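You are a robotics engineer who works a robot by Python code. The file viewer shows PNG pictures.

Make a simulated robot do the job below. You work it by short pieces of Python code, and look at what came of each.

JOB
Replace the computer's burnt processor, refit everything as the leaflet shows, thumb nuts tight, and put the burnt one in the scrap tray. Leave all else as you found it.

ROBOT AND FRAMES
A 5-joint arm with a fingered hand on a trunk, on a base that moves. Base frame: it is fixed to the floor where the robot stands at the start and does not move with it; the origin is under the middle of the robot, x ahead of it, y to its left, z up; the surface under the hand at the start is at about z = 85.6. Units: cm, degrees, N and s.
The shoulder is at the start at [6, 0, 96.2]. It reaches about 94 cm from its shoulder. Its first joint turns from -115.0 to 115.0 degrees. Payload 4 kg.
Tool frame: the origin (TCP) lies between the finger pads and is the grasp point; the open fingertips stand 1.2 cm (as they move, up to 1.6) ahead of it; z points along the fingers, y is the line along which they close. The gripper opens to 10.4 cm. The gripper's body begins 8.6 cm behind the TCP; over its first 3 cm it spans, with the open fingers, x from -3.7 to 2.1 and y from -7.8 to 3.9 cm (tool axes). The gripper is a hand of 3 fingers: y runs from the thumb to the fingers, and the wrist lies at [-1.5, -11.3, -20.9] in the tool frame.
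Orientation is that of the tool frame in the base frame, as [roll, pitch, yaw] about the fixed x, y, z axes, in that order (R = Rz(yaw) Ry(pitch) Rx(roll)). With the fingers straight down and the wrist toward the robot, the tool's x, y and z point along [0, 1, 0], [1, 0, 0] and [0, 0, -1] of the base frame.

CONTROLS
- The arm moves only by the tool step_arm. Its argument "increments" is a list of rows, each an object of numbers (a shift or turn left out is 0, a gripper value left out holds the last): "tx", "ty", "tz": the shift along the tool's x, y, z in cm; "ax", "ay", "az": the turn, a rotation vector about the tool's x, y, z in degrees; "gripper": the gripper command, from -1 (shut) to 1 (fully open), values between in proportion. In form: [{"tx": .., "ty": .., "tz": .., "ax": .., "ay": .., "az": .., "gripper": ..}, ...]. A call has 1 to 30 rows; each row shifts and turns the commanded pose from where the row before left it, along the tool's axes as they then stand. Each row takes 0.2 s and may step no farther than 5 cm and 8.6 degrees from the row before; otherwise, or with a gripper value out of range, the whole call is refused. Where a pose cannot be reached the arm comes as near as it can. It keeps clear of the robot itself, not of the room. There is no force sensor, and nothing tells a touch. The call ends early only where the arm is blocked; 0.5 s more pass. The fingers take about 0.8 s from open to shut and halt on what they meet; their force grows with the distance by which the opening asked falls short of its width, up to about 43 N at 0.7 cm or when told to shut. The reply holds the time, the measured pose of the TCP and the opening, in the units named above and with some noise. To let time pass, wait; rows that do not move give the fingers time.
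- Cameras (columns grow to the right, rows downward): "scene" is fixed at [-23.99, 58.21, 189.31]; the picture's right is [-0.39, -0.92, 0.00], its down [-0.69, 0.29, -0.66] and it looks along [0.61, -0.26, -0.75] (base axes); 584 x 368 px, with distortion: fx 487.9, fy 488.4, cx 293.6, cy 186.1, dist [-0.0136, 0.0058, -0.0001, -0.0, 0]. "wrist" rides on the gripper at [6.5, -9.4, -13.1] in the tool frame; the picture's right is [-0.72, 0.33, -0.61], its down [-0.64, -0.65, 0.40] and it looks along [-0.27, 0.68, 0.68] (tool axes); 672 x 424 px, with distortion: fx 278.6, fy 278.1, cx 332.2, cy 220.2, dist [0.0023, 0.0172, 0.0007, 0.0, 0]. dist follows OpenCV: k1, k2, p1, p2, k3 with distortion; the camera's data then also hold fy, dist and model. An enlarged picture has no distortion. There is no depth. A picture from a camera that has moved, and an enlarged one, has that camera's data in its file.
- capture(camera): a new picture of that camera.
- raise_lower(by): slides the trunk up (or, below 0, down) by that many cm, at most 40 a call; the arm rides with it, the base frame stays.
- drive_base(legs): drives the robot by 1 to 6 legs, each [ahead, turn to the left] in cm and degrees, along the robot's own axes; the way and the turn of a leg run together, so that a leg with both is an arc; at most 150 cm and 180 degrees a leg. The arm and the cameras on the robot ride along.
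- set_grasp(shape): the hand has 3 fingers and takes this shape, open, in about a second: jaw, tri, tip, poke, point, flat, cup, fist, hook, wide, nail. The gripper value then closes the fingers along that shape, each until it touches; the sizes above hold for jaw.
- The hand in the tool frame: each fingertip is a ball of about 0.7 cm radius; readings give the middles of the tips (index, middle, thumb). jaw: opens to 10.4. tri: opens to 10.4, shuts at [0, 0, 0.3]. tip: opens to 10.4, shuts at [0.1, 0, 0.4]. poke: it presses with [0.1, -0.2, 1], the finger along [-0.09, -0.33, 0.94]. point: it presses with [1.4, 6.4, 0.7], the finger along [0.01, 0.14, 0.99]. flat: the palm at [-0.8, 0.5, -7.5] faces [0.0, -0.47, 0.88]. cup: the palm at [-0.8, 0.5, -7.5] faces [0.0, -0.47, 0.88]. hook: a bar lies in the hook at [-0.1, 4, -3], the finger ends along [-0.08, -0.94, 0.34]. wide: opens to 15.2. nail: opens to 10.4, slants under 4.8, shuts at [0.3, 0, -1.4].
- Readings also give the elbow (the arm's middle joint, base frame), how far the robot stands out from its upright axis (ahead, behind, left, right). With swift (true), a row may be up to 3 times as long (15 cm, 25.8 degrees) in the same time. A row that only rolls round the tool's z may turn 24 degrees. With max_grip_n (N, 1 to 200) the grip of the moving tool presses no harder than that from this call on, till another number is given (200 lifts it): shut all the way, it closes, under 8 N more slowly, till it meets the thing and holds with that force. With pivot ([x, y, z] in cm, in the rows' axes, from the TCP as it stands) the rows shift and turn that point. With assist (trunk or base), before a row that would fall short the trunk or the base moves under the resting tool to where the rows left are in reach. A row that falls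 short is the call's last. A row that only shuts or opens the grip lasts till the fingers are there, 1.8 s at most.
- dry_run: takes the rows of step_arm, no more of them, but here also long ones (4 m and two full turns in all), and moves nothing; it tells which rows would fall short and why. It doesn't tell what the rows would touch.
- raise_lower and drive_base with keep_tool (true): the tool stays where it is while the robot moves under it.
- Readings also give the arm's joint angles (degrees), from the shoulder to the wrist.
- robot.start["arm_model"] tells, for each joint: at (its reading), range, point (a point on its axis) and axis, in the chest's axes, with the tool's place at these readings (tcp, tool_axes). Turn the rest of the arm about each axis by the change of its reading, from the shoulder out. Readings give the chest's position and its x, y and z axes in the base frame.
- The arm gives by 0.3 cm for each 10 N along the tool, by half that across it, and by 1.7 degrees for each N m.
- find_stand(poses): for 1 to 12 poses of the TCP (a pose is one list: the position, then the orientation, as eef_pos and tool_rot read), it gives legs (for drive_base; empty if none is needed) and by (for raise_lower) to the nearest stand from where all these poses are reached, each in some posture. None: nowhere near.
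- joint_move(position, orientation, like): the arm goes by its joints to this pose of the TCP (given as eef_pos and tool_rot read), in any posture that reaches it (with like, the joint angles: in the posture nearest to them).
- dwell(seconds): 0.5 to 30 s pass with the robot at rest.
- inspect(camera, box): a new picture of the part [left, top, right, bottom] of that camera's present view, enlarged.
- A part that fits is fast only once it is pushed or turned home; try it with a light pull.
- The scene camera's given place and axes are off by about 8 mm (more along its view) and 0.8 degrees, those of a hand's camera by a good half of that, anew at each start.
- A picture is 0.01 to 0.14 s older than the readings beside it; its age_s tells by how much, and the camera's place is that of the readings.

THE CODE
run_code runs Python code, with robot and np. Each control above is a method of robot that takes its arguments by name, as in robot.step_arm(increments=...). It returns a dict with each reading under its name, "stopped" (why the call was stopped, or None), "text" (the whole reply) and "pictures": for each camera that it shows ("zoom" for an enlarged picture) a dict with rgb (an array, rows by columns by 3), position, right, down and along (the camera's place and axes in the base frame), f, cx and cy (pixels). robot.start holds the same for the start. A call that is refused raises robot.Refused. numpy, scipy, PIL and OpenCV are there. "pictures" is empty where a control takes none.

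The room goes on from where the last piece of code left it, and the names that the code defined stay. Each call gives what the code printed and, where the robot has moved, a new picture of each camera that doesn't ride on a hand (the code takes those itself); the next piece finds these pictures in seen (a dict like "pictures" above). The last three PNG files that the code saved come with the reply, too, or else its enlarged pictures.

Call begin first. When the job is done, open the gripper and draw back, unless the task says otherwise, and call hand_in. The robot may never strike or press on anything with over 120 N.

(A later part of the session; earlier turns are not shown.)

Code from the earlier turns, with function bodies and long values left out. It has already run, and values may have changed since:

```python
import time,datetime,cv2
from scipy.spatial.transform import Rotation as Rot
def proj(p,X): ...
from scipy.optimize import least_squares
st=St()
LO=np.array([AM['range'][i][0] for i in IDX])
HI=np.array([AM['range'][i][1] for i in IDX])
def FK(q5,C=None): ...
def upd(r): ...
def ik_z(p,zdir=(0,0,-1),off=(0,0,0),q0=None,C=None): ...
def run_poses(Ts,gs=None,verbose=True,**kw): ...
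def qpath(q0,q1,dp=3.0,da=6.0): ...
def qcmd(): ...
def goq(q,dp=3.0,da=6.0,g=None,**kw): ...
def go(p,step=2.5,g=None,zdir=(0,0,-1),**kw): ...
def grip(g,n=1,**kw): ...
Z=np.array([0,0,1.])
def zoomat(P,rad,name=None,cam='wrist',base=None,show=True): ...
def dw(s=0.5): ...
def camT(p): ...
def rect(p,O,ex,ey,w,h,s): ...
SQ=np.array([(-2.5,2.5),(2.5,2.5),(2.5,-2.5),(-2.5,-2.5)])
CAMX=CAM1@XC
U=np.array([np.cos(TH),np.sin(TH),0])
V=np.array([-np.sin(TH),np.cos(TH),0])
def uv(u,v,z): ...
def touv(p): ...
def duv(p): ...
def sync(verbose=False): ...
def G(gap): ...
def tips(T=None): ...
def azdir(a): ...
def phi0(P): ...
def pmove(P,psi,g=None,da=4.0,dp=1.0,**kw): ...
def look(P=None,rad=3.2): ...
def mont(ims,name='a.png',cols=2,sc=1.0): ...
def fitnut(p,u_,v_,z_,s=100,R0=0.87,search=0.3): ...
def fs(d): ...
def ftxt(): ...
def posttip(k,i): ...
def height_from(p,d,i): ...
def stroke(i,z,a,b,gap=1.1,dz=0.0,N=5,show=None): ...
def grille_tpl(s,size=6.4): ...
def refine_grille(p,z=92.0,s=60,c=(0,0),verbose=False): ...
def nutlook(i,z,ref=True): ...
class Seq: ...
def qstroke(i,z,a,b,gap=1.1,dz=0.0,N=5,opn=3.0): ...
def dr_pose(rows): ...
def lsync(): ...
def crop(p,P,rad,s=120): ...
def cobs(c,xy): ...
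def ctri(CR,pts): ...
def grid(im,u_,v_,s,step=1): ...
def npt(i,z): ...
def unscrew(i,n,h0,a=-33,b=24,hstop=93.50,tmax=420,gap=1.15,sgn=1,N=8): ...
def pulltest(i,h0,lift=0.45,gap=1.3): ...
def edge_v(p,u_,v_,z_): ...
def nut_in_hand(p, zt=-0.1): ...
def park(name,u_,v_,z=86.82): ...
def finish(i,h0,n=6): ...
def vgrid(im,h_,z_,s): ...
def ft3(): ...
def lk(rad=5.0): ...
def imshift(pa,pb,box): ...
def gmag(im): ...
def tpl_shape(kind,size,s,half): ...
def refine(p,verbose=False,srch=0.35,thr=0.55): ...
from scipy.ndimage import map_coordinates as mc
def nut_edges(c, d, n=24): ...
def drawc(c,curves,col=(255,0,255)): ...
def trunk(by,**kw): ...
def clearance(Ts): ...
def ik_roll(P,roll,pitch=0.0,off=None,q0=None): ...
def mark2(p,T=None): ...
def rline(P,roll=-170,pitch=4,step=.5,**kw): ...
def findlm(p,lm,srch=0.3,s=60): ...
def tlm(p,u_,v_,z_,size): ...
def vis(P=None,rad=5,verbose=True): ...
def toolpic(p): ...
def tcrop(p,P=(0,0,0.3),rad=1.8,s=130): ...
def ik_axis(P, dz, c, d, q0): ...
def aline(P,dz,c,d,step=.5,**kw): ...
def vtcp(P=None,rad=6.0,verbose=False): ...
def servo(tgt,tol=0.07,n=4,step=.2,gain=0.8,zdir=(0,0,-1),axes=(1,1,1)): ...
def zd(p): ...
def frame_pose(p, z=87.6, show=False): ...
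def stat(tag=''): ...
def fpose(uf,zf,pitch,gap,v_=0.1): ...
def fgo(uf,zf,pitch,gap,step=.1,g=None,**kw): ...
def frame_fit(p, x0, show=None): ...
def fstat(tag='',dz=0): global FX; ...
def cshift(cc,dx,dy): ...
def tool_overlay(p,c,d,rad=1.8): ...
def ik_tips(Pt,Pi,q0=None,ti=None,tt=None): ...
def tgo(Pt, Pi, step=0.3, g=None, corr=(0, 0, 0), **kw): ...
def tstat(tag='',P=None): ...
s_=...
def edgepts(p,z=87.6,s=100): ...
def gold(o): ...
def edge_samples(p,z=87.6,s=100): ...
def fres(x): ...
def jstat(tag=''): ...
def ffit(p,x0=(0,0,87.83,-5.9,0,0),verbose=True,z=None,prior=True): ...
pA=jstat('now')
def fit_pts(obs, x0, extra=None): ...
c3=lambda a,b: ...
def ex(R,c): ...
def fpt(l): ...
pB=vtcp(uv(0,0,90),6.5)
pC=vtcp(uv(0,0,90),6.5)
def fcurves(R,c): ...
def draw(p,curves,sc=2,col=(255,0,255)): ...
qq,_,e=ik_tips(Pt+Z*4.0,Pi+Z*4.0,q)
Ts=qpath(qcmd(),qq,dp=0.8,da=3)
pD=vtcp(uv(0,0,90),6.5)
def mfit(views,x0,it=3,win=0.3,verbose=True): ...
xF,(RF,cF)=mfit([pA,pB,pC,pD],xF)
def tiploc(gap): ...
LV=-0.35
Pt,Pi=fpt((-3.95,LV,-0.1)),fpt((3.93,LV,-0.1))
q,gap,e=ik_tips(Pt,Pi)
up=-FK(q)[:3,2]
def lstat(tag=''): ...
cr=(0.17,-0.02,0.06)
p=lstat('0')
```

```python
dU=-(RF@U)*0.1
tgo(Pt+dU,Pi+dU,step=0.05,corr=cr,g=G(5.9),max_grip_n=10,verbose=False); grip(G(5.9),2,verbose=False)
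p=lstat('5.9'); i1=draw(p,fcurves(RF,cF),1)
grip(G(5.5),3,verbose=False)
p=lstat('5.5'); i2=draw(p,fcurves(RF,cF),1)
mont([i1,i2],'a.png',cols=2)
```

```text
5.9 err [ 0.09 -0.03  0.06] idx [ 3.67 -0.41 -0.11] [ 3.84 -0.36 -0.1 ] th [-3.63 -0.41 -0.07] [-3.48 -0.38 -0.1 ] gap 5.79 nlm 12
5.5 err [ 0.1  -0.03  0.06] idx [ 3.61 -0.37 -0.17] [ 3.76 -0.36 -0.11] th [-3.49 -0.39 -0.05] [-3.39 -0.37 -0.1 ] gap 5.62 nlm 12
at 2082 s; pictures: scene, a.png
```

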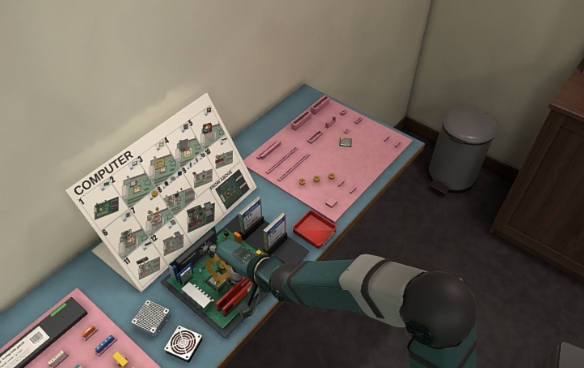

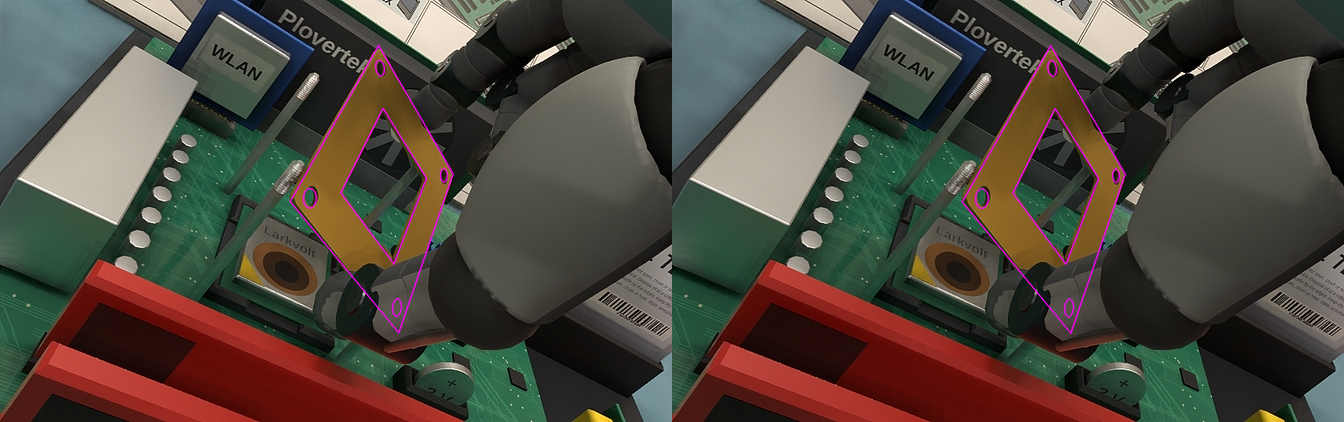

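```python
lsync()
T0=st.Tc.copy(); H0=fpt((-2.5,-2.5,-0.075)); ht=np.linalg.inv(T0)@np.r_[H0,1]
y0=duv(T0[:3,1]); az0=np.arctan2(y0[1],y0[0]); pit0=np.degrees(np.arcsin(y0[2])); print(np.degrees(az0),pit0)
Tv0=p['Tv'].copy(); Fw=np.eye(4); Fw[:3,:3]=RF; Fw[:3,3]=cF; Ft=np.linalg.inv(Tv0)@Fw
def ik_pd(P,pt,az,pit,q0=None):
    d=(U*np.cos(az)+V*np.sin(az))*np.cos(np.radians(pit))+Z*np.sin(np.radians(pit))
    def res(q):
        T=FK(q); return np.r_[(T@pt)[:3]-P,10*(T[:3,1]-d)]
    so=least_squares(res,qcmd() if q0 is None else q0); return so.x
def fpred(p):
    F=p['Tv']@Ft; return np.r_[touv(F[:3,3]),np.degrees(duv(Rot.from_matrix(F[:3,:3]).as_rotvec()))]
def stage(s0,s1,n=6):
    Ts=[];q=qcmd()
    for s_ in np.linspace(s0,s1,n+1)[1:]:
        q=ik_pd(H0+Z*2.3*s_,ht,az0,pit0-16*min(s_,1),q); Ts.append(FK(q))
    run_poses(Ts,verbose=False)
    p=vtcp(uv(-0.3,0,91),6.5); xp=fpred(p); print('pred',xp,p['nlm'],ft3())
    x,(R,c)=mfit([p],xp,win=0.35)
    print(' hole',touv(c+R@(-2.5*U-2.5*V)),'normal in tool',p['Tv'][:3,:3].T@(R@Z))
    Rp=Rot.from_rotvec(np.radians(xp[3]*U+xp[4]*V+xp[5]*Z)).as_matrix()
    return p,draw(p,fcurves(Rp,uv(*xp[:3])),1)
ims=[]
for s0,s1 in ((0,0.2),(0.2,0.45)):
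    p,im=stage(s0,s1); ims.append(im)
mont(ims,'a.png',cols=2)
```

```text
-8.394100742924865 27.192456899715243
pred [ -0.58  -0.66  92.77  28.16 -24.92  -1.56] 12 gap 4.92 [-0.04  3.1   0.41 -0.83 -0.31 -5.33 -0.11 -3.23  0.27]
fit [ -9.53   3.99  99.96  52.51 -39.02  20.33   0.  ] n [15] res 0.030
 hole [-10.     2.56  96.76] normal in tool [-0.8  -0.07 -0.6 ]
pred [ -0.45  -0.68  93.12  28.38 -20.86  -2.87] 13 gap 5.35 [ 0.    3.41  0.38 -0.89 -0.46 -4.66 -0.06 -3.46  0.21]
fit [-11.9    4.36 103.44  22.97 -27.27  -0.5    0.  ] n [0] res 0.000
 hole [-13.91   2.3  101.38] normal in tool [-0.32 -0.09 -0.94]
at 2085 s; pictures: scene, a.png
```

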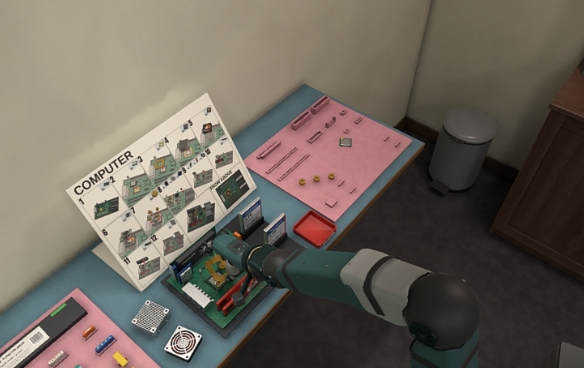

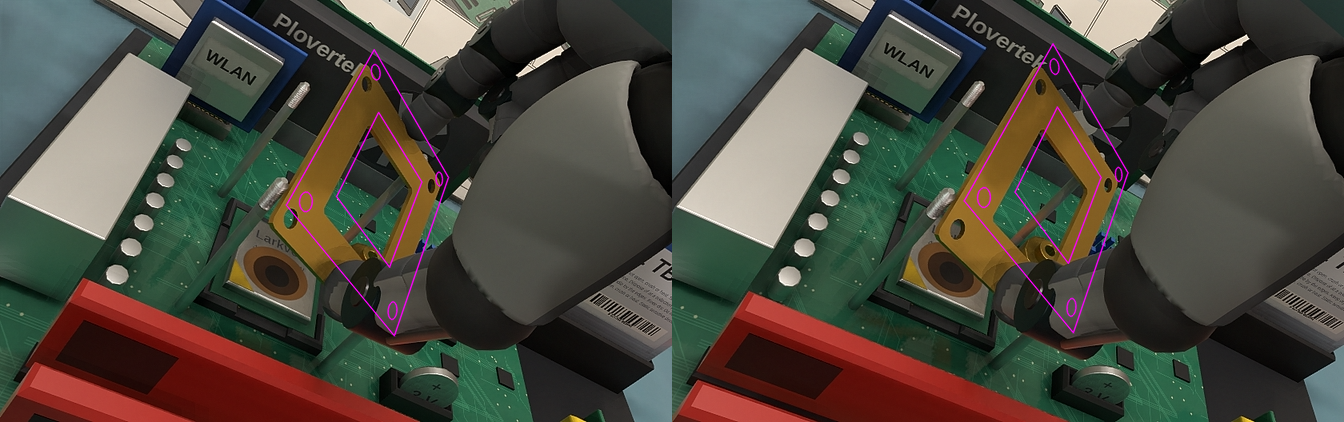

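```python
up=-st.Tc[:3,2]
run_poses([st.Tc@np.array([[1,0,0,0],[0,1,0,0],[0,0,1,-k*0.6],[0,0,0,1.]]) for k in range(1,9)],verbose=False); sync()
p=vtcp(uv(-0.3,0,91),6.5); 
x,(R,c)=mfit([p],xF)
goq(ik_z(uv(-6,2,102))[0],dp=1.5,verbose=False); sync()
r=robot.set_grasp(shape='nail'); upd(r); st.g=1.0
print(ft3())
ims=[];ims2=[]
for g_ in (8,7,6.2,5.5,4.8,3.8):
    grip(G(g_),4,verbose=False); print(g_,ft3())
    ims.append(lk(6.5)['rgb'])
mont(ims,'a.png',cols=2)
```

```text
fit [ -0.56  -0.67  92.24  28.24 -28.76  -1.    -0.  ] n [42] res 0.003
gap 9.61 [-0.02  5.7   0.33 -0.89 -0.46 -4.66 -0.01 -5.69  0.21]
8 gap 7.81 [-0.02  4.68  0.42 -0.87 -0.34 -4.63  0.03 -4.81  0.16]
7 gap 7.05 [-0.02  4.21  0.24 -0.87 -0.34 -4.63 -0.06 -4.34  0.22]
6.2 gap 6.41 [-0.03  2.98 -0.23 -0.85 -0.41 -4.99 -0.03 -3.07 -0.28]
5.5 gap 5.51 [-0.02  3.54 -0.84 -0.84 -0.38 -4.7   0.   -3.5  -0.95]
4.8 gap 4.90 [ 0.13  3.07 -1.35 -0.84 -0.38 -4.7   0.07 -3.05 -1.38]
3.8 gap 3.85 [ 0.21  2.64 -1.4  -0.84 -0.38 -4.7   0.1  -2.7  -1.52]
at 2100 s; pictures: scene, a.png
```

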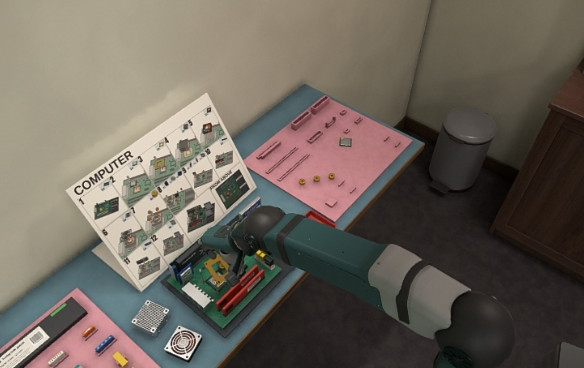

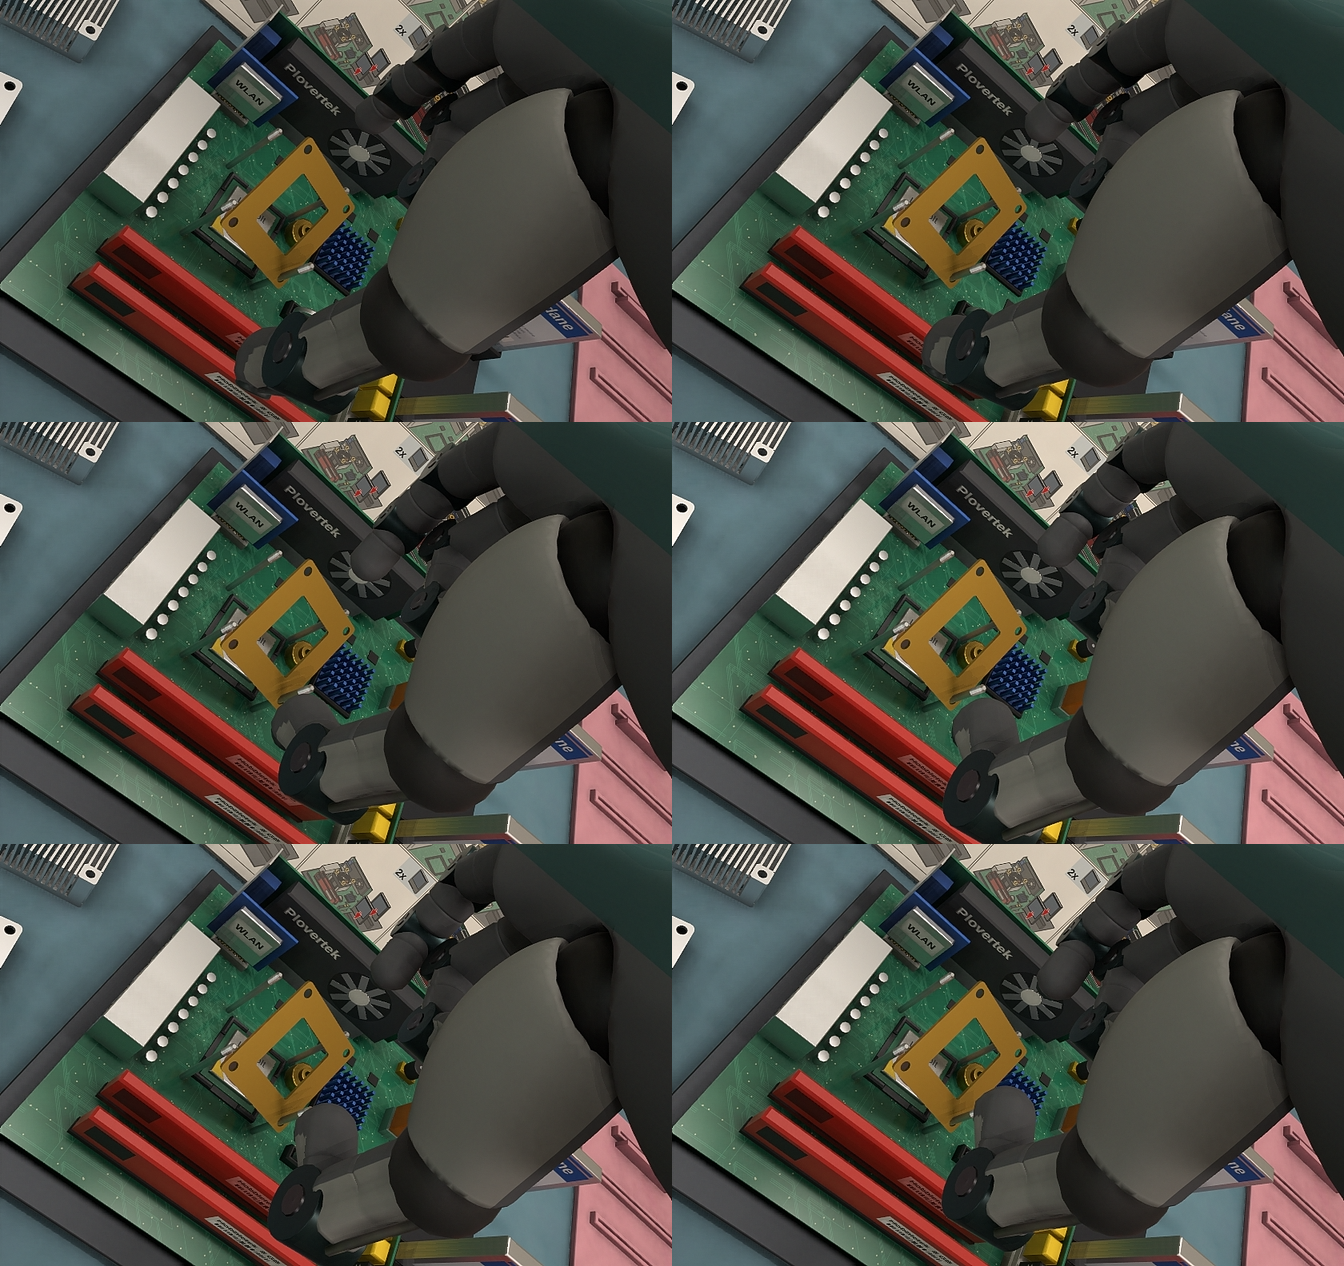

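```python
def side(gap_tag='',s=50):
    p=lk(7.5); Tt=camT(p)@np.linalg.inv(CAMX)
    O=(Tt@np.array([0,0,-3.5,1]))[:3]
    im=rect(p,O,Tt[:3,1],-Tt[:3,2],17,10,s)
    im=np.asarray(im).astype(np.uint8).copy()
    im=np.clip(255*(im/255.)**0.6,0,255).astype(np.uint8)
    H,W=im.shape[:2]
    for y in range(-8,9):
        for z in range(-8,2):
            cv2.drawMarker(im,(int(W/2+y*s),int(H/2+(z+3.5)*s)),(255,0,255),cv2.MARKER_CROSS,5)
        cv2.putText(im,str(y),(int(W/2+y*s)-6,12),0,0.4,(255,0,255))
    for z in range(-8,2): cv2.putText(im,str(z),(2,int(H/2+(z+3.5)*s)+4),0,0.4,(255,0,255))
    for t in st.r['fingertips']: cv2.circle(im,(int(W/2+t[1]*s),int(H/2+(t[2]+3.5)*s)),3,(0,255,255),-1)
    return im
ims=[]
for g_ in (3.8,4.8,5.4,5.9):
    grip(G(g_),8,verbose=False); print(g_,ft3()); ims.append(side())
mont(ims,'a.png',cols=2)
```

```text
3.8 gap 3.88 [ 0.21  2.64 -1.4  -0.84 -0.38 -4.7   0.1  -2.7  -1.52]
4.8 gap 4.77 [ 0.15  3.12 -1.4  -0.84 -0.38 -4.7   0.14 -3.28 -1.37]
5.4 gap 5.39 [ 0.02  3.4  -0.87 -0.84 -0.38 -4.7   0.11 -3.56 -1.06]
5.9 gap 5.89 [ 0.    3.59 -0.58 -0.84 -0.38 -4.7   0.05 -3.75 -0.76]
at 2108 s; pictures: scene, a.png
```

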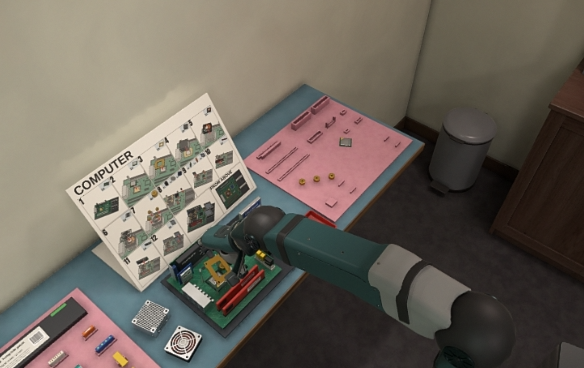

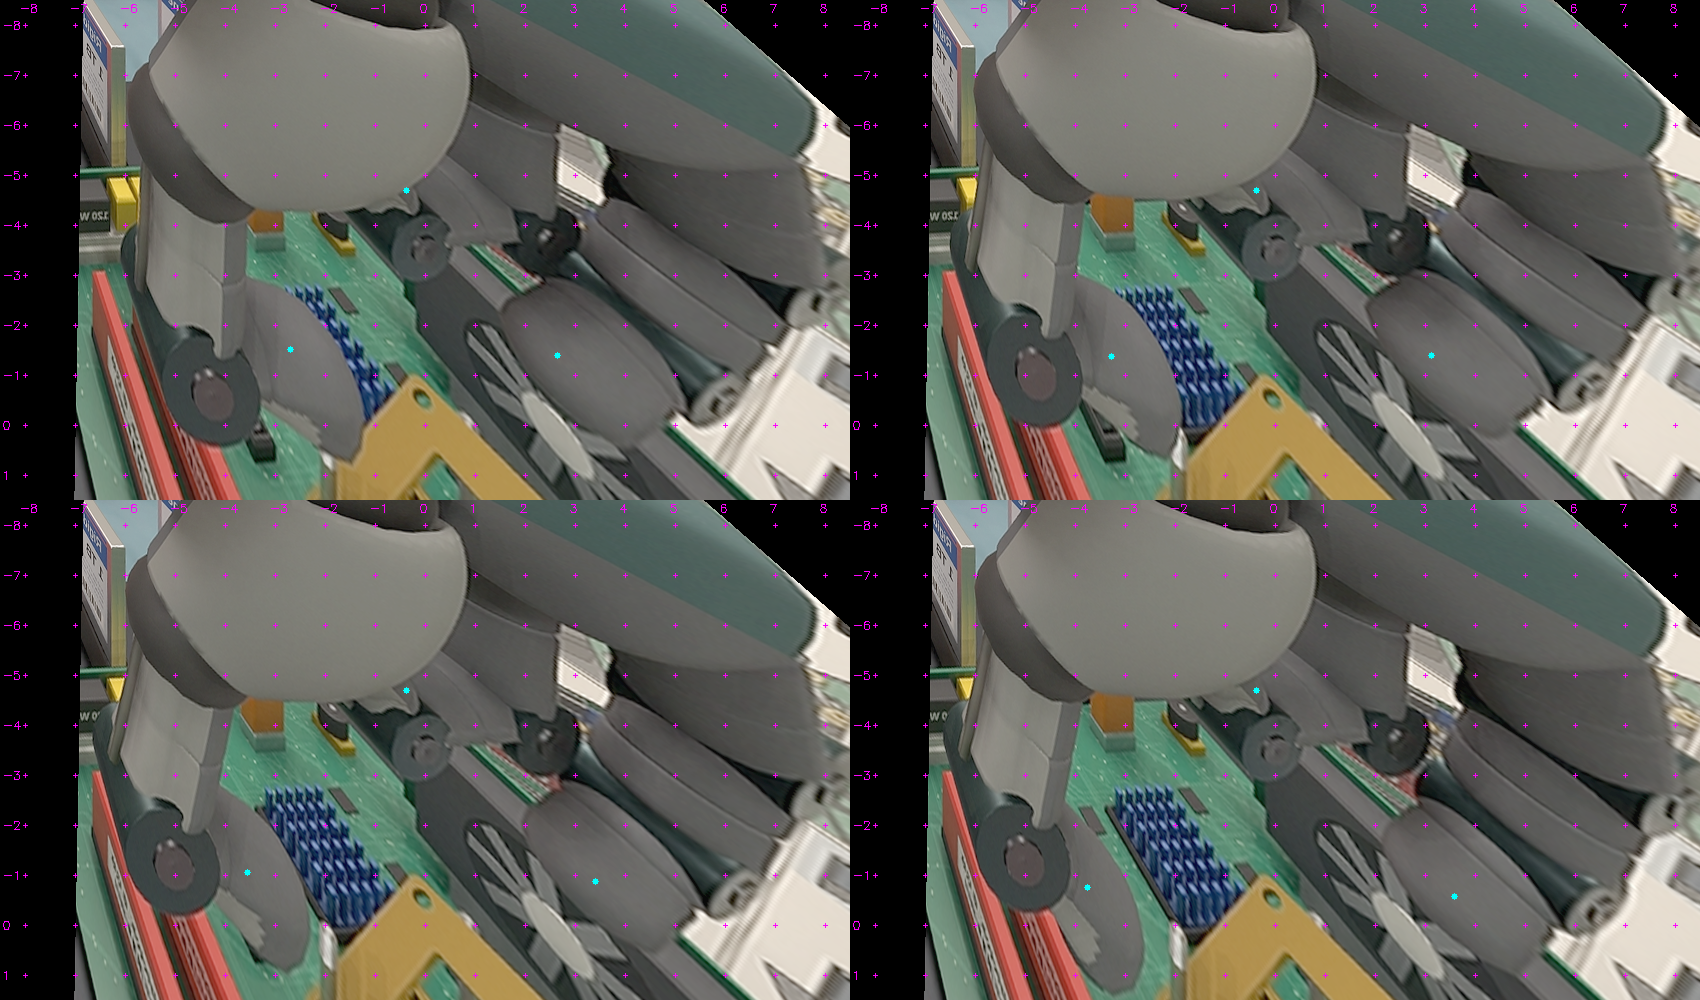

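```python
camS=np.array(s_['position']) if isinstance(s_,dict) else np.array([-23.99,58.21,189.31])
Pq=uv(-8,0,112)
dq=(camS-Pq)/np.linalg.norm(camS-Pq); print(duv(dq),np.linalg.norm(camS-Pq))
sols=[]
for sg in (1,-1):
  for q0 in [(16,0,100,30,60),(16,0,100,30,-60),(16,0,100,80,90),(16,0,100,-30,90),(16,0,100,80,-90),(16,0,100,-30,-90),(16,10,60,90,140),(16,10,60,90,-140)]:
    def res(q):
        T=FK(q); return np.r_[T[:3,3]-Pq,10*(T[:3,0]-sg*dq)]
    so=least_squares(res,np.array(q0,float),bounds=(LO,HI))
    if so.cost<1e-6 and not any(np.abs(so.x-s).max()<1 for s in sols):
        sols.append(so.x); T=FK(so.x); print(sg,so.x,[duv(T[:3,i]) for i in range(3)],clearance(qpath(qcmd(),so.x)))
print(qcmd())
```

```text
[-0.46  0.37  0.81] 95.45230722417142
1 [ 18.28   6.76 145.7  -92.93  69.99] [array([-0.46,  0.37,  0.81]), array([ 0.34, -0.77,  0.54]), array([0.82, 0.52, 0.23])] min z 99.4, to leaflet 15.6
-1 [   9.06    3.3   146.63  -87.09 -114.46] [array([ 0.46, -0.37, -0.81]), array([ 0.61,  0.8 , -0.02]), array([ 0.65, -0.48,  0.59])] min z 96.1, to leaflet 16.2
[ 13.17  -0.26 108.23  35.02   0.02]
at 2108 s; pictures: none, as the robot has not moved
```

```python
r=robot.set_grasp(shape='jaw'); upd(r); st.g=1.0
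grip(G(6.3),5,verbose=False); print(ft3()); sync()
TH=np.array([0.0,-3.93,0.3])
def thgo(P,pitch=12,step=0.3,g=None,**kw):
    q1=ik_z(P,zd(pitch),off=TH)[0]
    Ts=qpath(qcmd(),q1,dp=step,da=3.0)
    run_poses(Ts,None if g is None else [g]*len(Ts),**kw)
q1=ik_z(uv(-3.9,-2.55,96),zd(12),off=TH)[0]; T=FK(q1); print(q1,[duv(T[:3,i]) for i in range(3)],touv((T@np.r_[TH,1])[:3]))
thgo(uv(-4.1,-2.55,97),step=1.5,verbose=False); sync()
thgo(uv(-4.1,-2.55,92),step=0.7,verbose=False); sync()
p=jstat(); x,(R,c)=mfit([p],xF)
mont([draw(p,fcurves(RF,cF),1)],'a.png',cols=1)
for t in (-2,-2.25,-2.5,-2.75): print(touv(fpt((-3,t,0))),touv(fpt((-3,t,-0.15))))
```

```text
gap 6.19 [ 0.59  3.9   0.37 -1.04  3.97  0.4   0.06 -3.97  0.36]
[ 18.43   6.48 113.43  11.11   1.14] [array([0.07, 1.  , 0.02]), array([ 0.98, -0.07,  0.21]), array([ 0.21, -0.  , -0.98])] [-3.9  -2.55 96.  ]
 tcp [-0.39 -2.85 93.03] err [-0.1  -0.01 -0.09] idx [ 3.54 -2.55 93.47] mid [ 3.49 -4.18 93.43] th [-4.19 -2.5  91.87] gap 6.19 nlm 8
fit [ -0.57  -0.67  92.26  28.13 -28.41  -0.89   0.  ] n [44] res 0.008
[-3.03 -2.03 90.11] [-2.96 -1.96 89.99]
[-3.   -2.25 89.99] [-2.94 -2.18 89.88]
[-2.98 -2.47 89.88] [-2.91 -2.4  89.76]
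[-2.95 -2.69 89.77] [-2.88 -2.62 89.65]
at 2114 s; pictures: scene, a.png
```

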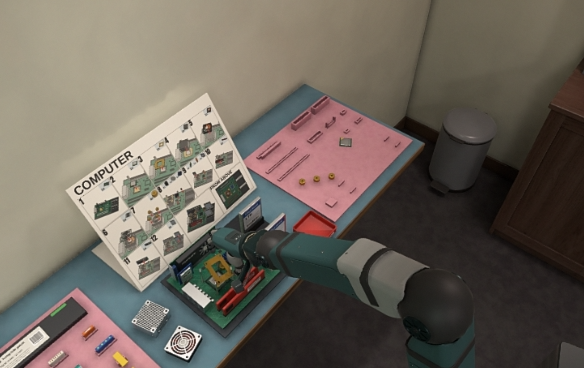

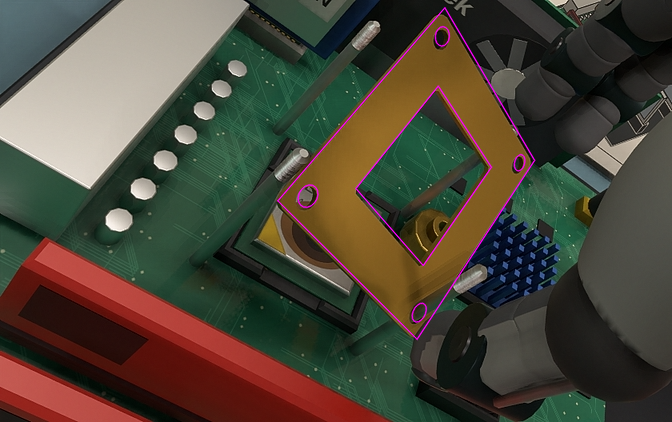

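```python
ims=[]
for u_,z_ in ((-3.85,90.5),(-3.8,89.9),(-3.65,89.45),(-3.48,89.1)):
    thgo(uv(u_,-2.58,z_),step=0.2,verbose=False)
    p=jstat(str(z_)); ims.append(draw(p,fcurves(RF,cF),1))
x,(R,c)=mfit([p],xF)
mont(ims[-2:],'a.png',cols=2)
```

```text
90.5 tcp [-0.05 -2.86 91.53] err [ 0.03  0.01 -0.08] idx [ 3.87 -2.56 91.97] mid [ 3.83 -4.19 91.93] th [-3.85 -2.5  90.36] gap 6.19 nlm 8
89.9 tcp [-0.06 -2.86 91.02] err [-0.04  0.01  0.02] idx [ 3.86 -2.56 91.46] mid [ 3.82 -4.19 91.42] th [-3.86 -2.5  89.87] gap 6.19 nlm 8
89.45 tcp [ 0.15 -2.74 90.37] err [ 0.02  0.12 -0.19] idx [ 4.07 -2.45 90.81] mid [ 4.03 -4.08 90.76] th [-3.65 -2.38 89.21] gap 6.2 nlm 9
89.1 tcp [ 0.28 -2.91 90.12] err [-0.01 -0.04 -0.09] idx [ 4.21 -2.61 90.55] mid [ 4.16 -4.24 90.51] th [-3.52 -2.55 88.96] gap 6.25 nlm 9
fit [ -0.57  -0.66  92.24  28.22 -28.46  -0.82   0.  ] n [41] res 0.010
at 2119 s; pictures: scene, a.png
```

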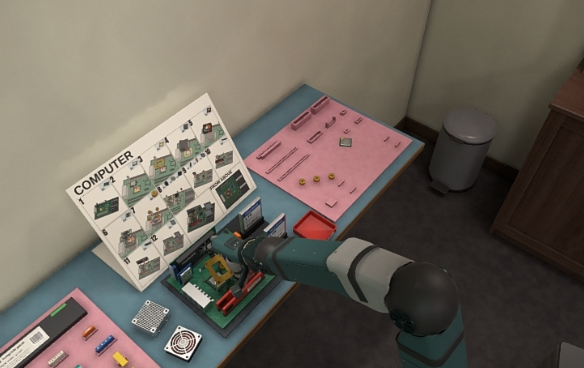

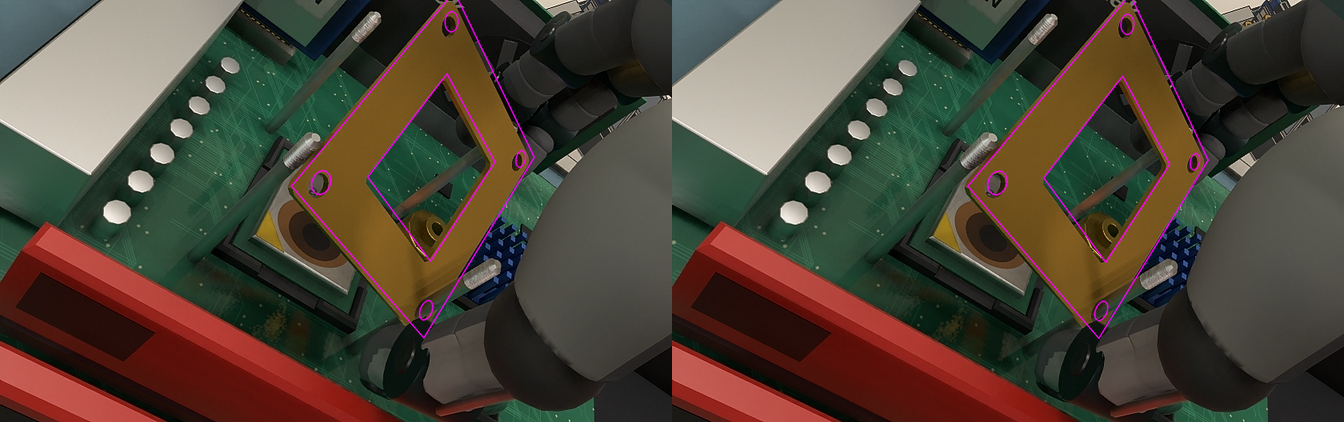

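```python
def thmodel(th):
    ax=(U-V)/np.sqrt(2); R=Rot.from_rotvec(np.radians(th)*ax).as_matrix()
    h=uv(-2.5,-2.5,92.72-3.43*np.tan(np.radians(th))); c=h-R@(-2.5*U-2.5*V-0.15*Z)
    return np.r_[touv(c),th/np.sqrt(2),-th/np.sqrt(2),0]
print(thmodel(39.5))
def pose6(x): return Rot.from_rotvec(np.radians(x[3]*U+x[4]*V+x[5]*Z)).as_matrix(),uv(*x[:3])
def fscore(p,x):
    R,c=pose6(x); g=gold(np.asarray(p['rgb'])); sc=[]
    for du,dv in [(1,0),(0,1),(0,-1),(-1,0)]:
        for r0,sg in [(3.0,1),(1.625,-1)]:
            t=np.linspace(-1,1,15)*(2.8 if sg>0 else 1.5); vals=[]
            for d in (-0.2,0.2):
                rr=r0+sg*d; X=c+np.outer(du*rr+abs(dv)*t,R@U)+np.outer(dv*rr+abs(du)*t,R@V); xy=np.array(proj(p,X))
                vals.append(np.clip(mc(g,[xy[:,1],xy[:,0]],order=1),0.05,0.25))
            sc.append((vals[0]-vals[1]).mean())
    return np.mean(sc)
def thfit(p):
    ths=np.arange(0,42,1.0); sc=[fscore(p,thmodel(t)) for t in ths]; k=int(np.argmax(sc))
    print(' theta',ths[k],'score %.3f'%sc[k],end=' ')
    x,(R,c)=mfit([p],thmodel(ths[k])); print('  hole3',touv(c+R@(-2.5*U-2.5*V)))
    return x,R,c
ims=[]
for z_ in (89.5,89.9,90.3,90.7):
    thgo(uv(-3.48,-2.58,z_),step=0.08,verbose=False)
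    p=jstat(str(z_)); x,R,c=thfit(p); ims.append(draw(p,fcurves(R,c),1))
    if z_>89.8 and np.hypot(x[3],x[4])>38.5: break
mont(ims,'a.png',cols=2)
```

```text
[ -0.64  -0.64  92.26  27.93 -27.93   0.  ]
89.5 tcp [ 0.25 -2.9  90.61] err [-0.05 -0.03  0.  ] idx [ 4.17 -2.6  91.05] mid [ 4.13 -4.23 91.01] th [-3.58 -2.68 89.55] gap 6.32 nlm 8
 theta 39.0 score 0.165 fit [ -0.58  -0.67  92.26  28.23 -28.24  -1.01  -0.  ] n [42] res 0.008
  hole3 [-2.54 -2.54 89.99]
89.9 tcp [ 0.18 -2.88 90.99] err [-0.12 -0.01 -0.02] idx [ 4.1  -2.57 91.43] mid [ 4.06 -4.21 91.38] th [-3.54 -2.56 89.92] gap 6.17 nlm 8
 theta 39.0 score 0.164 fit [ -0.53  -0.68  92.23  28.16 -28.31  -0.81  -0.  ] n [43] res 0.009
  hole3 [-2.48 -2.56 89.96]
at 2122 s; pictures: scene, a.png
```

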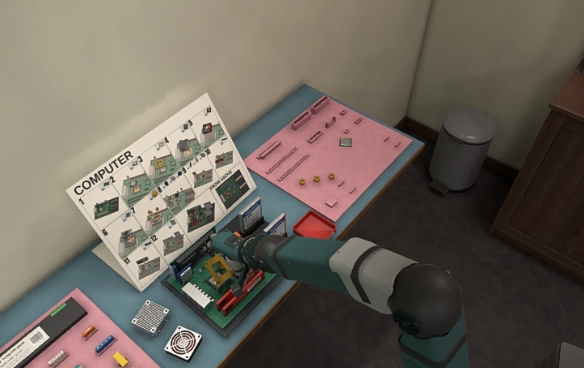

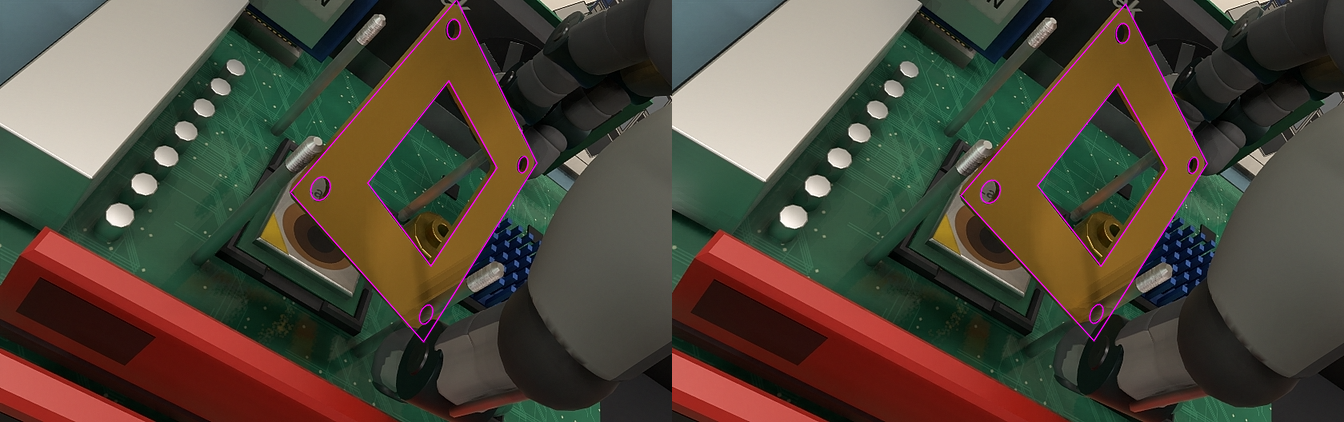

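```python
ims=[]
thgo(uv(-3.82,-2.6,89.9),step=0.1,verbose=False); lsync()
for u_,z_ in ((-3.65,89.4),(-3.47,89.05),(-3.2,88.88)):
    thgo(uv(u_,-2.62,z_),step=0.15,verbose=False)
p=jstat('under'); x,R,c=thfit(p)
for z_ in (89.2,89.4,89.6):
    thgo(uv(-3.15,-2.62,z_),step=0.07,verbose=False); dw(1.0)
    p=jstat(str(z_)); x,R,c=thfit(p); ims.append(draw(p,fcurves(R,c),1))
mont(ims,'a.png',cols=2)
```

```text
under tcp [ 0.51 -2.88 89.94] err [-0.06  0.03 -0.05] idx [ 4.44 -2.58 90.37] mid [ 4.4  -4.21 90.33] th [-3.37 -2.51 88.85] gap 6.27 nlm 8
 theta 39.0 score 0.154 fit [ -0.54  -0.67  92.19  28.31 -28.58  -0.8   -0.  ] n [42] res 0.010
  hole3 [-2.48 -2.55 89.91]
89.2 tcp [ 0.56 -2.88 90.17] err [-0.06  0.02 -0.14] idx [ 4.49 -2.59 90.6 ] mid [ 4.45 -4.22 90.56] th [-3.25 -2.55 89.04] gap 6.21 nlm 8
 theta 39.0 score 0.160 fit [ -0.55  -0.67  92.23  28.29 -28.53  -0.81  -0.  ] n [44] res 0.009
  hole3 [-2.49 -2.55 89.95]
89.4 tcp [ 0.49 -2.89 90.34] err [-0.13  0.02 -0.17] idx [ 4.42 -2.59 90.78] mid [ 4.37 -4.22 90.74] th [-3.33 -2.55 89.21] gap 6.24 nlm 8
 theta 39.0 score 0.160 fit [ -0.58  -0.66  92.27  28.26 -28.15  -0.76   0.  ] n [41] res 0.008
  hole3 [-2.53 -2.54 90.  ]
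89.6 tcp [ 0.42 -2.89 90.46] err [-0.2   0.02 -0.24] idx [ 4.35 -2.59 90.9 ] mid [ 4.3  -4.22 90.85] th [-3.4  -2.55 89.34] gap 6.32 nlm 8
 theta 39.0 score 0.163 fit [ -0.61  -0.65  92.31  28.23 -28.22  -0.69   0.  ] n [40] res 0.008
  hole3 [-2.55 -2.54 90.04]
at 2132 s; pictures: scene, a.png
```

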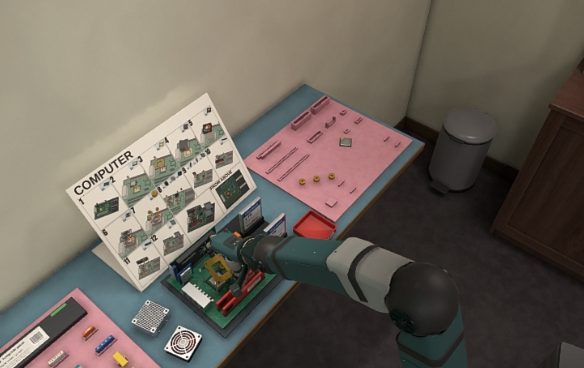

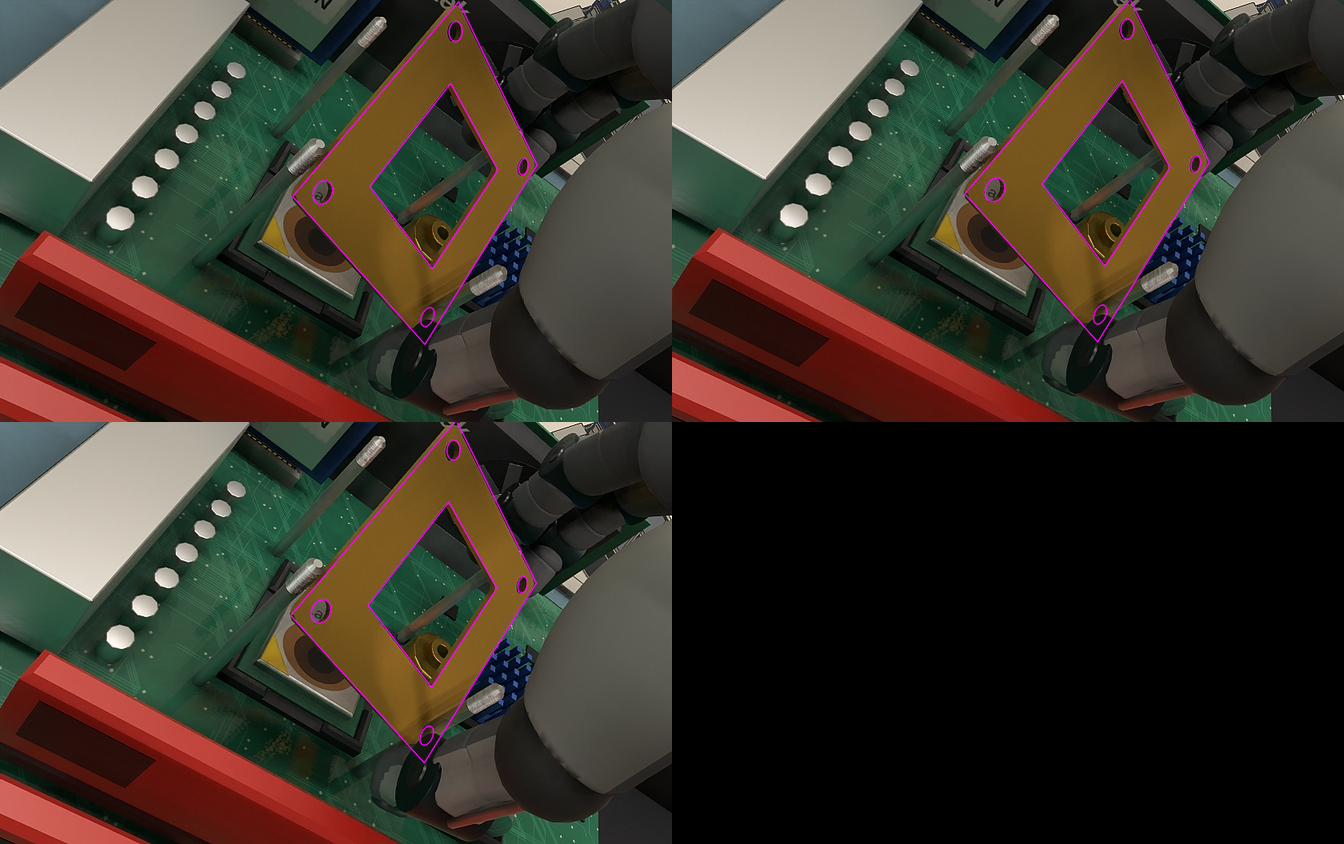

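```python
print('read',touv(st.T[:3,3]),'vis',touv(p['Tv'][:3,3]),'cmd',touv(st.Tc[:3,3]))
thgo(uv(-3.6,-2.62,89.3),step=0.08,verbose=False)
p=jstat('off'); print('read',touv(st.T[:3,3]))
thgo(uv(-3.62,-2.4,89.35),step=0.08,verbose=False)
p=jstat('off'); print('read',touv(st.T[:3,3])); x,R,c=thfit(p)
pz=look(uv(-2.6,-2.5,90),1.6)
z2=zoomat(uv(-1,-1,91),3.5,cam='scene',show=False)
mont([pz['rgb'],z2['rgb']],'a.png',cols=2)
```

```text
read [ 0.42 -2.88 90.56] vis [ 0.42 -2.89 90.46] cmd [ 0.62 -2.91 90.71]
off tcp [ 0.06 -2.91 90.21] err [-0.11 -0.   -0.2 ] idx [ 3.99 -2.62 90.65] mid [ 3.94 -4.25 90.61] th [-3.4  -2.71 89.15] gap 5.94 nlm 8
read [ 0.05 -2.78 90.2 ]
off tcp [ 0.06 -2.7  90.43] err [-0.09 -0.03 -0.03] idx [ 3.99 -2.37 90.88] mid [ 3.95 -4.   90.85] th [-3.58 -2.39 89.36] gap 6.18 nlm 8
read [ 0.05 -2.79 90.37]
 theta 39.0 score 0.161 fit [ -0.61  -0.64  92.29  28.25 -28.17  -0.74   0.  ] n [41] res 0.008
  hole3 [-2.56 -2.53 90.02]
at 2135 s; pictures: scene, a.png
```

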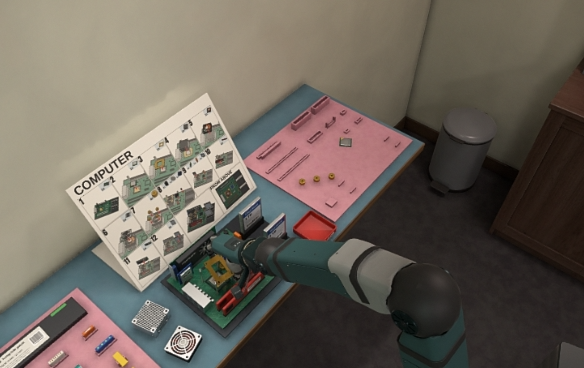

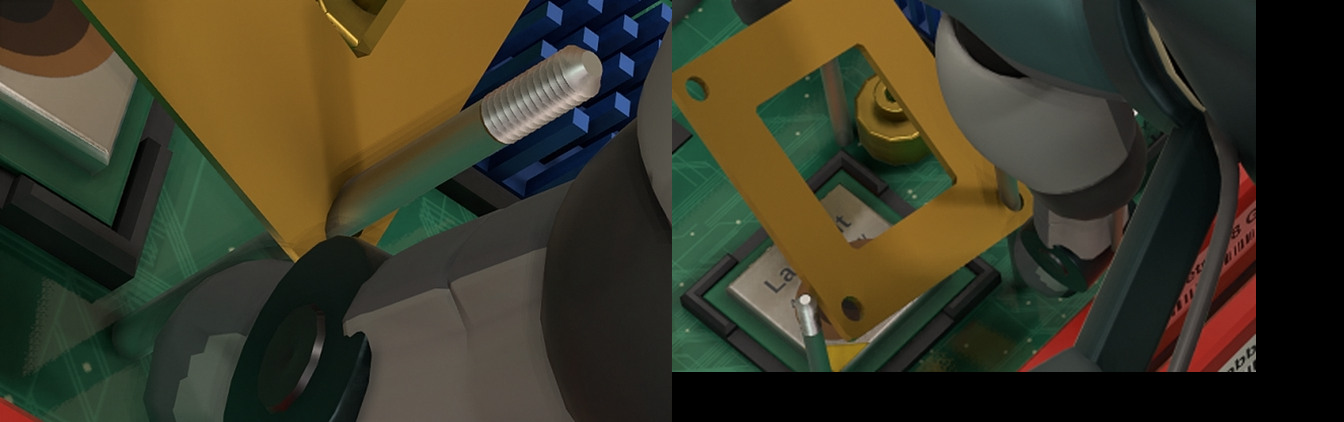

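```python
ims=[]
thgo(uv(-3.7,-1.8,89.6),pitch=14,step=0.15,verbose=False); lsync()
thgo(uv(-3.4,-1.8,89.15),pitch=15,step=0.12,verbose=False)
thgo(uv(-3.2,-1.8,89.0),pitch=16,step=0.12,verbose=False)
p=jstat('under'); x,R,c=thfit(p)
for u_,z_ in ((-3.1,89.25),(-3.0,89.45),(-2.9,89.65),(-2.8,89.85)):
    thgo(uv(u_,-1.8,z_),pitch=16,step=0.06,verbose=False); dw(0.6)
    p=jstat(str(z_)); x,R,c=thfit(p); ims.append(draw(p,fcurves(R,c),1))
    if np.hypot(x[3],x[4])<38.0: break
mont(ims,'a.png',cols=2)
```

```text
under tcp [ 0.53 -2.04 90.34] err [ 0.04 -0.02 -0.03] idx [ 4.41 -1.66 91.06] mid [ 4.4  -3.29 91.02] th [-3.21 -1.81 88.95] gap 6.31 nlm 10
 theta 40.0 score 0.133 fit [ -0.58  -0.66  92.23  28.39 -28.42  -0.63   0.  ] n [38] res 0.009
  hole3 [-2.52 -2.54 89.95]
89.25 tcp [ 0.5  -2.08 90.6 ] err [-0.09 -0.05 -0.02] idx [ 4.38 -1.7  91.32] mid [ 4.37 -3.33 91.29] th [-3.23 -1.85 89.12] gap 6.29 nlm 9
 theta 39.0 score 0.149 fit [ -0.57  -0.67  92.25  28.41 -28.58  -0.79   0.  ] n [39] res 0.009
  hole3 [-2.51 -2.55 89.96]
89.45 tcp [ 0.61 -2.08 90.68] err [-0.08 -0.06 -0.14] idx [ 4.49 -1.7  91.4 ] mid [ 4.48 -3.34 91.37] th [-3.23 -1.91 89.17] gap 6.65 nlm 10
 theta 39.0 score 0.145 fit [ -0.59  -0.66  92.27  28.56 -28.37  -0.92  -0.  ] n [39] res 0.010
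  hole3 [-2.54 -2.53 89.98]
89.65 tcp [ 0.6  -2.12 90.78] err [-0.19 -0.09 -0.24] idx [ 4.48 -1.74 91.49] mid [ 4.47 -3.37 91.46] th [-3.24 -1.8  89.37] gap 6.42 nlm 9
 theta 39.0 score 0.111 fit [ -0.46  -0.78  92.29  28.68 -28.14  -3.4   -0.  ] n [40] res 0.010
  hole3 [-2.51 -2.55 90.01]
89.85 tcp [ 0.64 -2.11 90.81] err [-0.25 -0.09 -0.41] idx [ 4.52 -1.74 91.52] mid [ 4.51 -3.37 91.49] th [-3.2  -1.8  89.41] gap 6.29 nlm 9
 theta 39.0 score 0.110 fit [ -0.53  -0.75  92.34  28.78 -27.79  -3.21  -0.  ] n [40] res 0.009
  hole3 [-2.58 -2.53 90.07]
at 2146 s; pictures: scene, a.png
```

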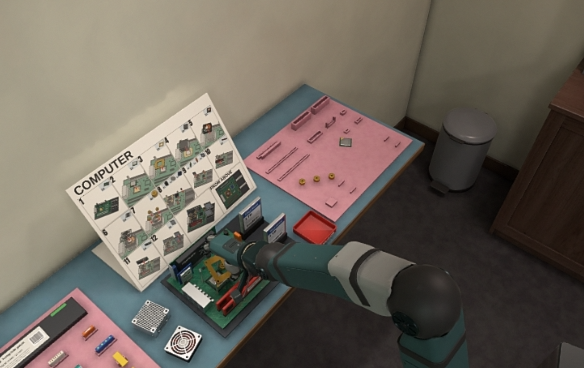

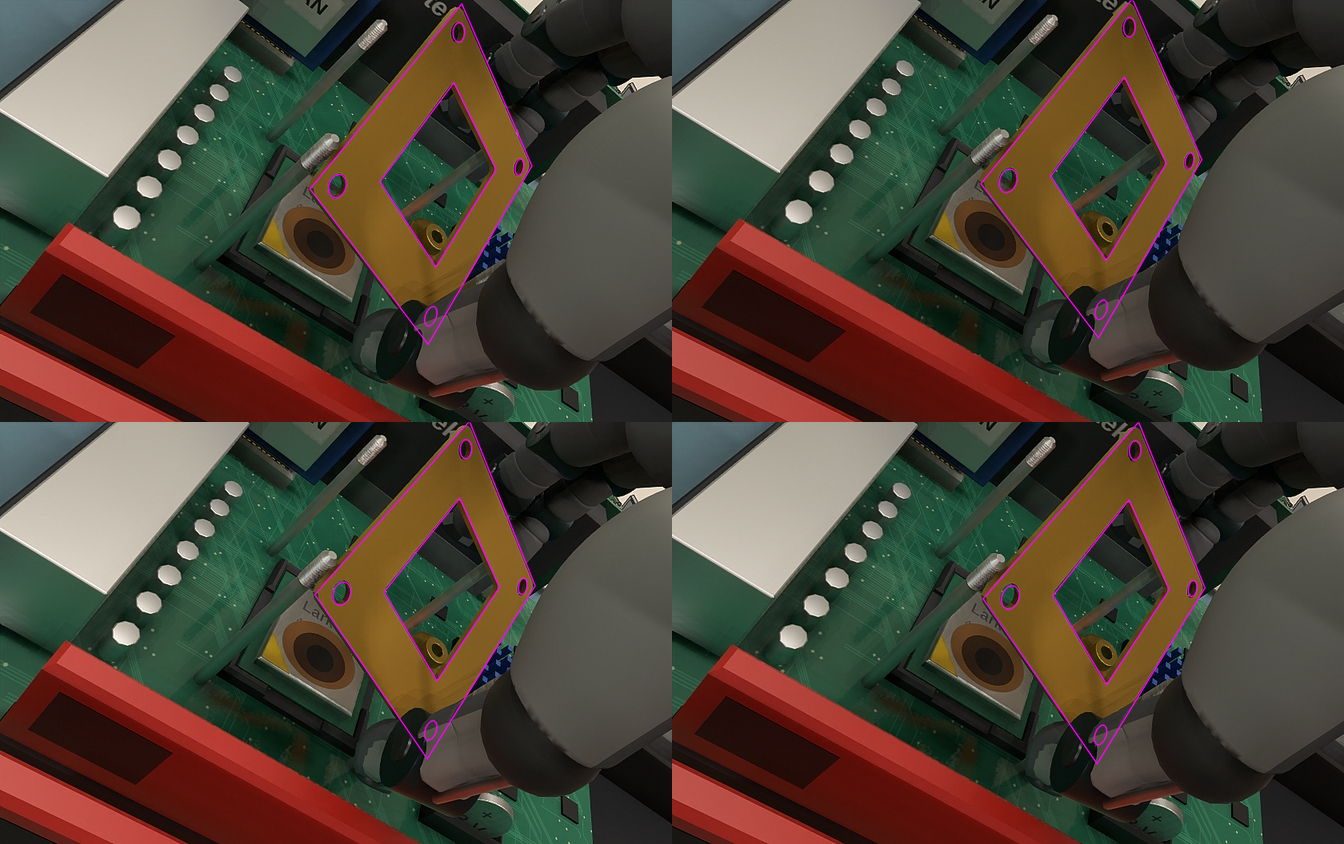

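```python
for u_,z_ in ((-3.1,89.3),(-3.45,89.3)):
    thgo(uv(u_,-1.8,z_),pitch=16,step=0.06,verbose=False)
    p=jstat(str(z_)); x,(R,c)=mfit([p],x)
thgo(uv(-3.95,-1.8,90.1),pitch=16,step=0.1,verbose=False)
thgo(uv(-4.2,-1.8,91.5),pitch=16,step=0.3,verbose=False); lsync()
p1=jstat('out'); x,(R,c)=mfit([p1],x)
thgo(uv(-4.2,-2.5,96),pitch=16,step=0.8,verbose=False); sync()
goq(ik_z(uv(2.5,-6,99.5))[0],dp=1.2,verbose=False); sync()
p2=vtcp(uv(0,0,90),6.5)
xF,(RF,cF)=mfit([p1,p2],x)
for i in range(4):
    o=uv(*SQ[i],92.77); print(i,'top local',duv(RF.T@(o-cF)))
print('hole',touv(fpt((-2.5,-2.5,0))),'corner',touv(fpt((-2.94,-2.94,-0.15))))
mont([draw(p2,fcurves(RF,cF),2)],'a.png',cols=1)
```

```text
89.3 tcp [ 0.36 -2.12 90.55] err [-0.23 -0.09 -0.11] idx [ 4.24 -1.75 91.27] mid [ 4.23 -3.38 91.23] th [-3.07 -1.92 89.34] gap 6.1 nlm 10
fit [ -0.49  -0.77  92.3   28.65 -28.    -3.36   0.  ] n [39] res 0.010
89.3 tcp [ 0.23 -2.07 90.66] err [-0.01 -0.05 -0.01] idx [ 4.11 -1.7  91.37] mid [ 4.1  -3.34 91.34] th [-3.24 -1.94 89.33] gap 6.09 nlm 10
fit [ -0.46  -0.79  92.29  28.56 -28.1   -3.62  -0.  ] n [40] res 0.011
out tcp [-0.56 -1.92 92.93] err [-0.05  0.11  0.06] idx [ 3.32 -1.54 93.65] mid [ 3.31 -3.17 93.62] th [-4.31 -1.71 91.56] gap 6.39 nlm 10
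fit [ -0.38  -0.83  92.21  28.37 -28.73  -3.7   -0.  ] n [42] res 0.009
fit [ -0.48  -0.79  92.3   28.55 -28.    -3.84  -0.01] n [40, 47] res 0.011
0 top local [-2.16  3.22 -0.16]
1 top local [ 2.25  2.95 -2.49]
2 top local [ 3.14 -1.45 -0.27]
3 top local [-1.27 -1.17  2.05]
hole [-2.55 -2.54 90.03] corner [-2.85 -2.78 89.52]
at 2157 s; pictures: scene, a.png
```

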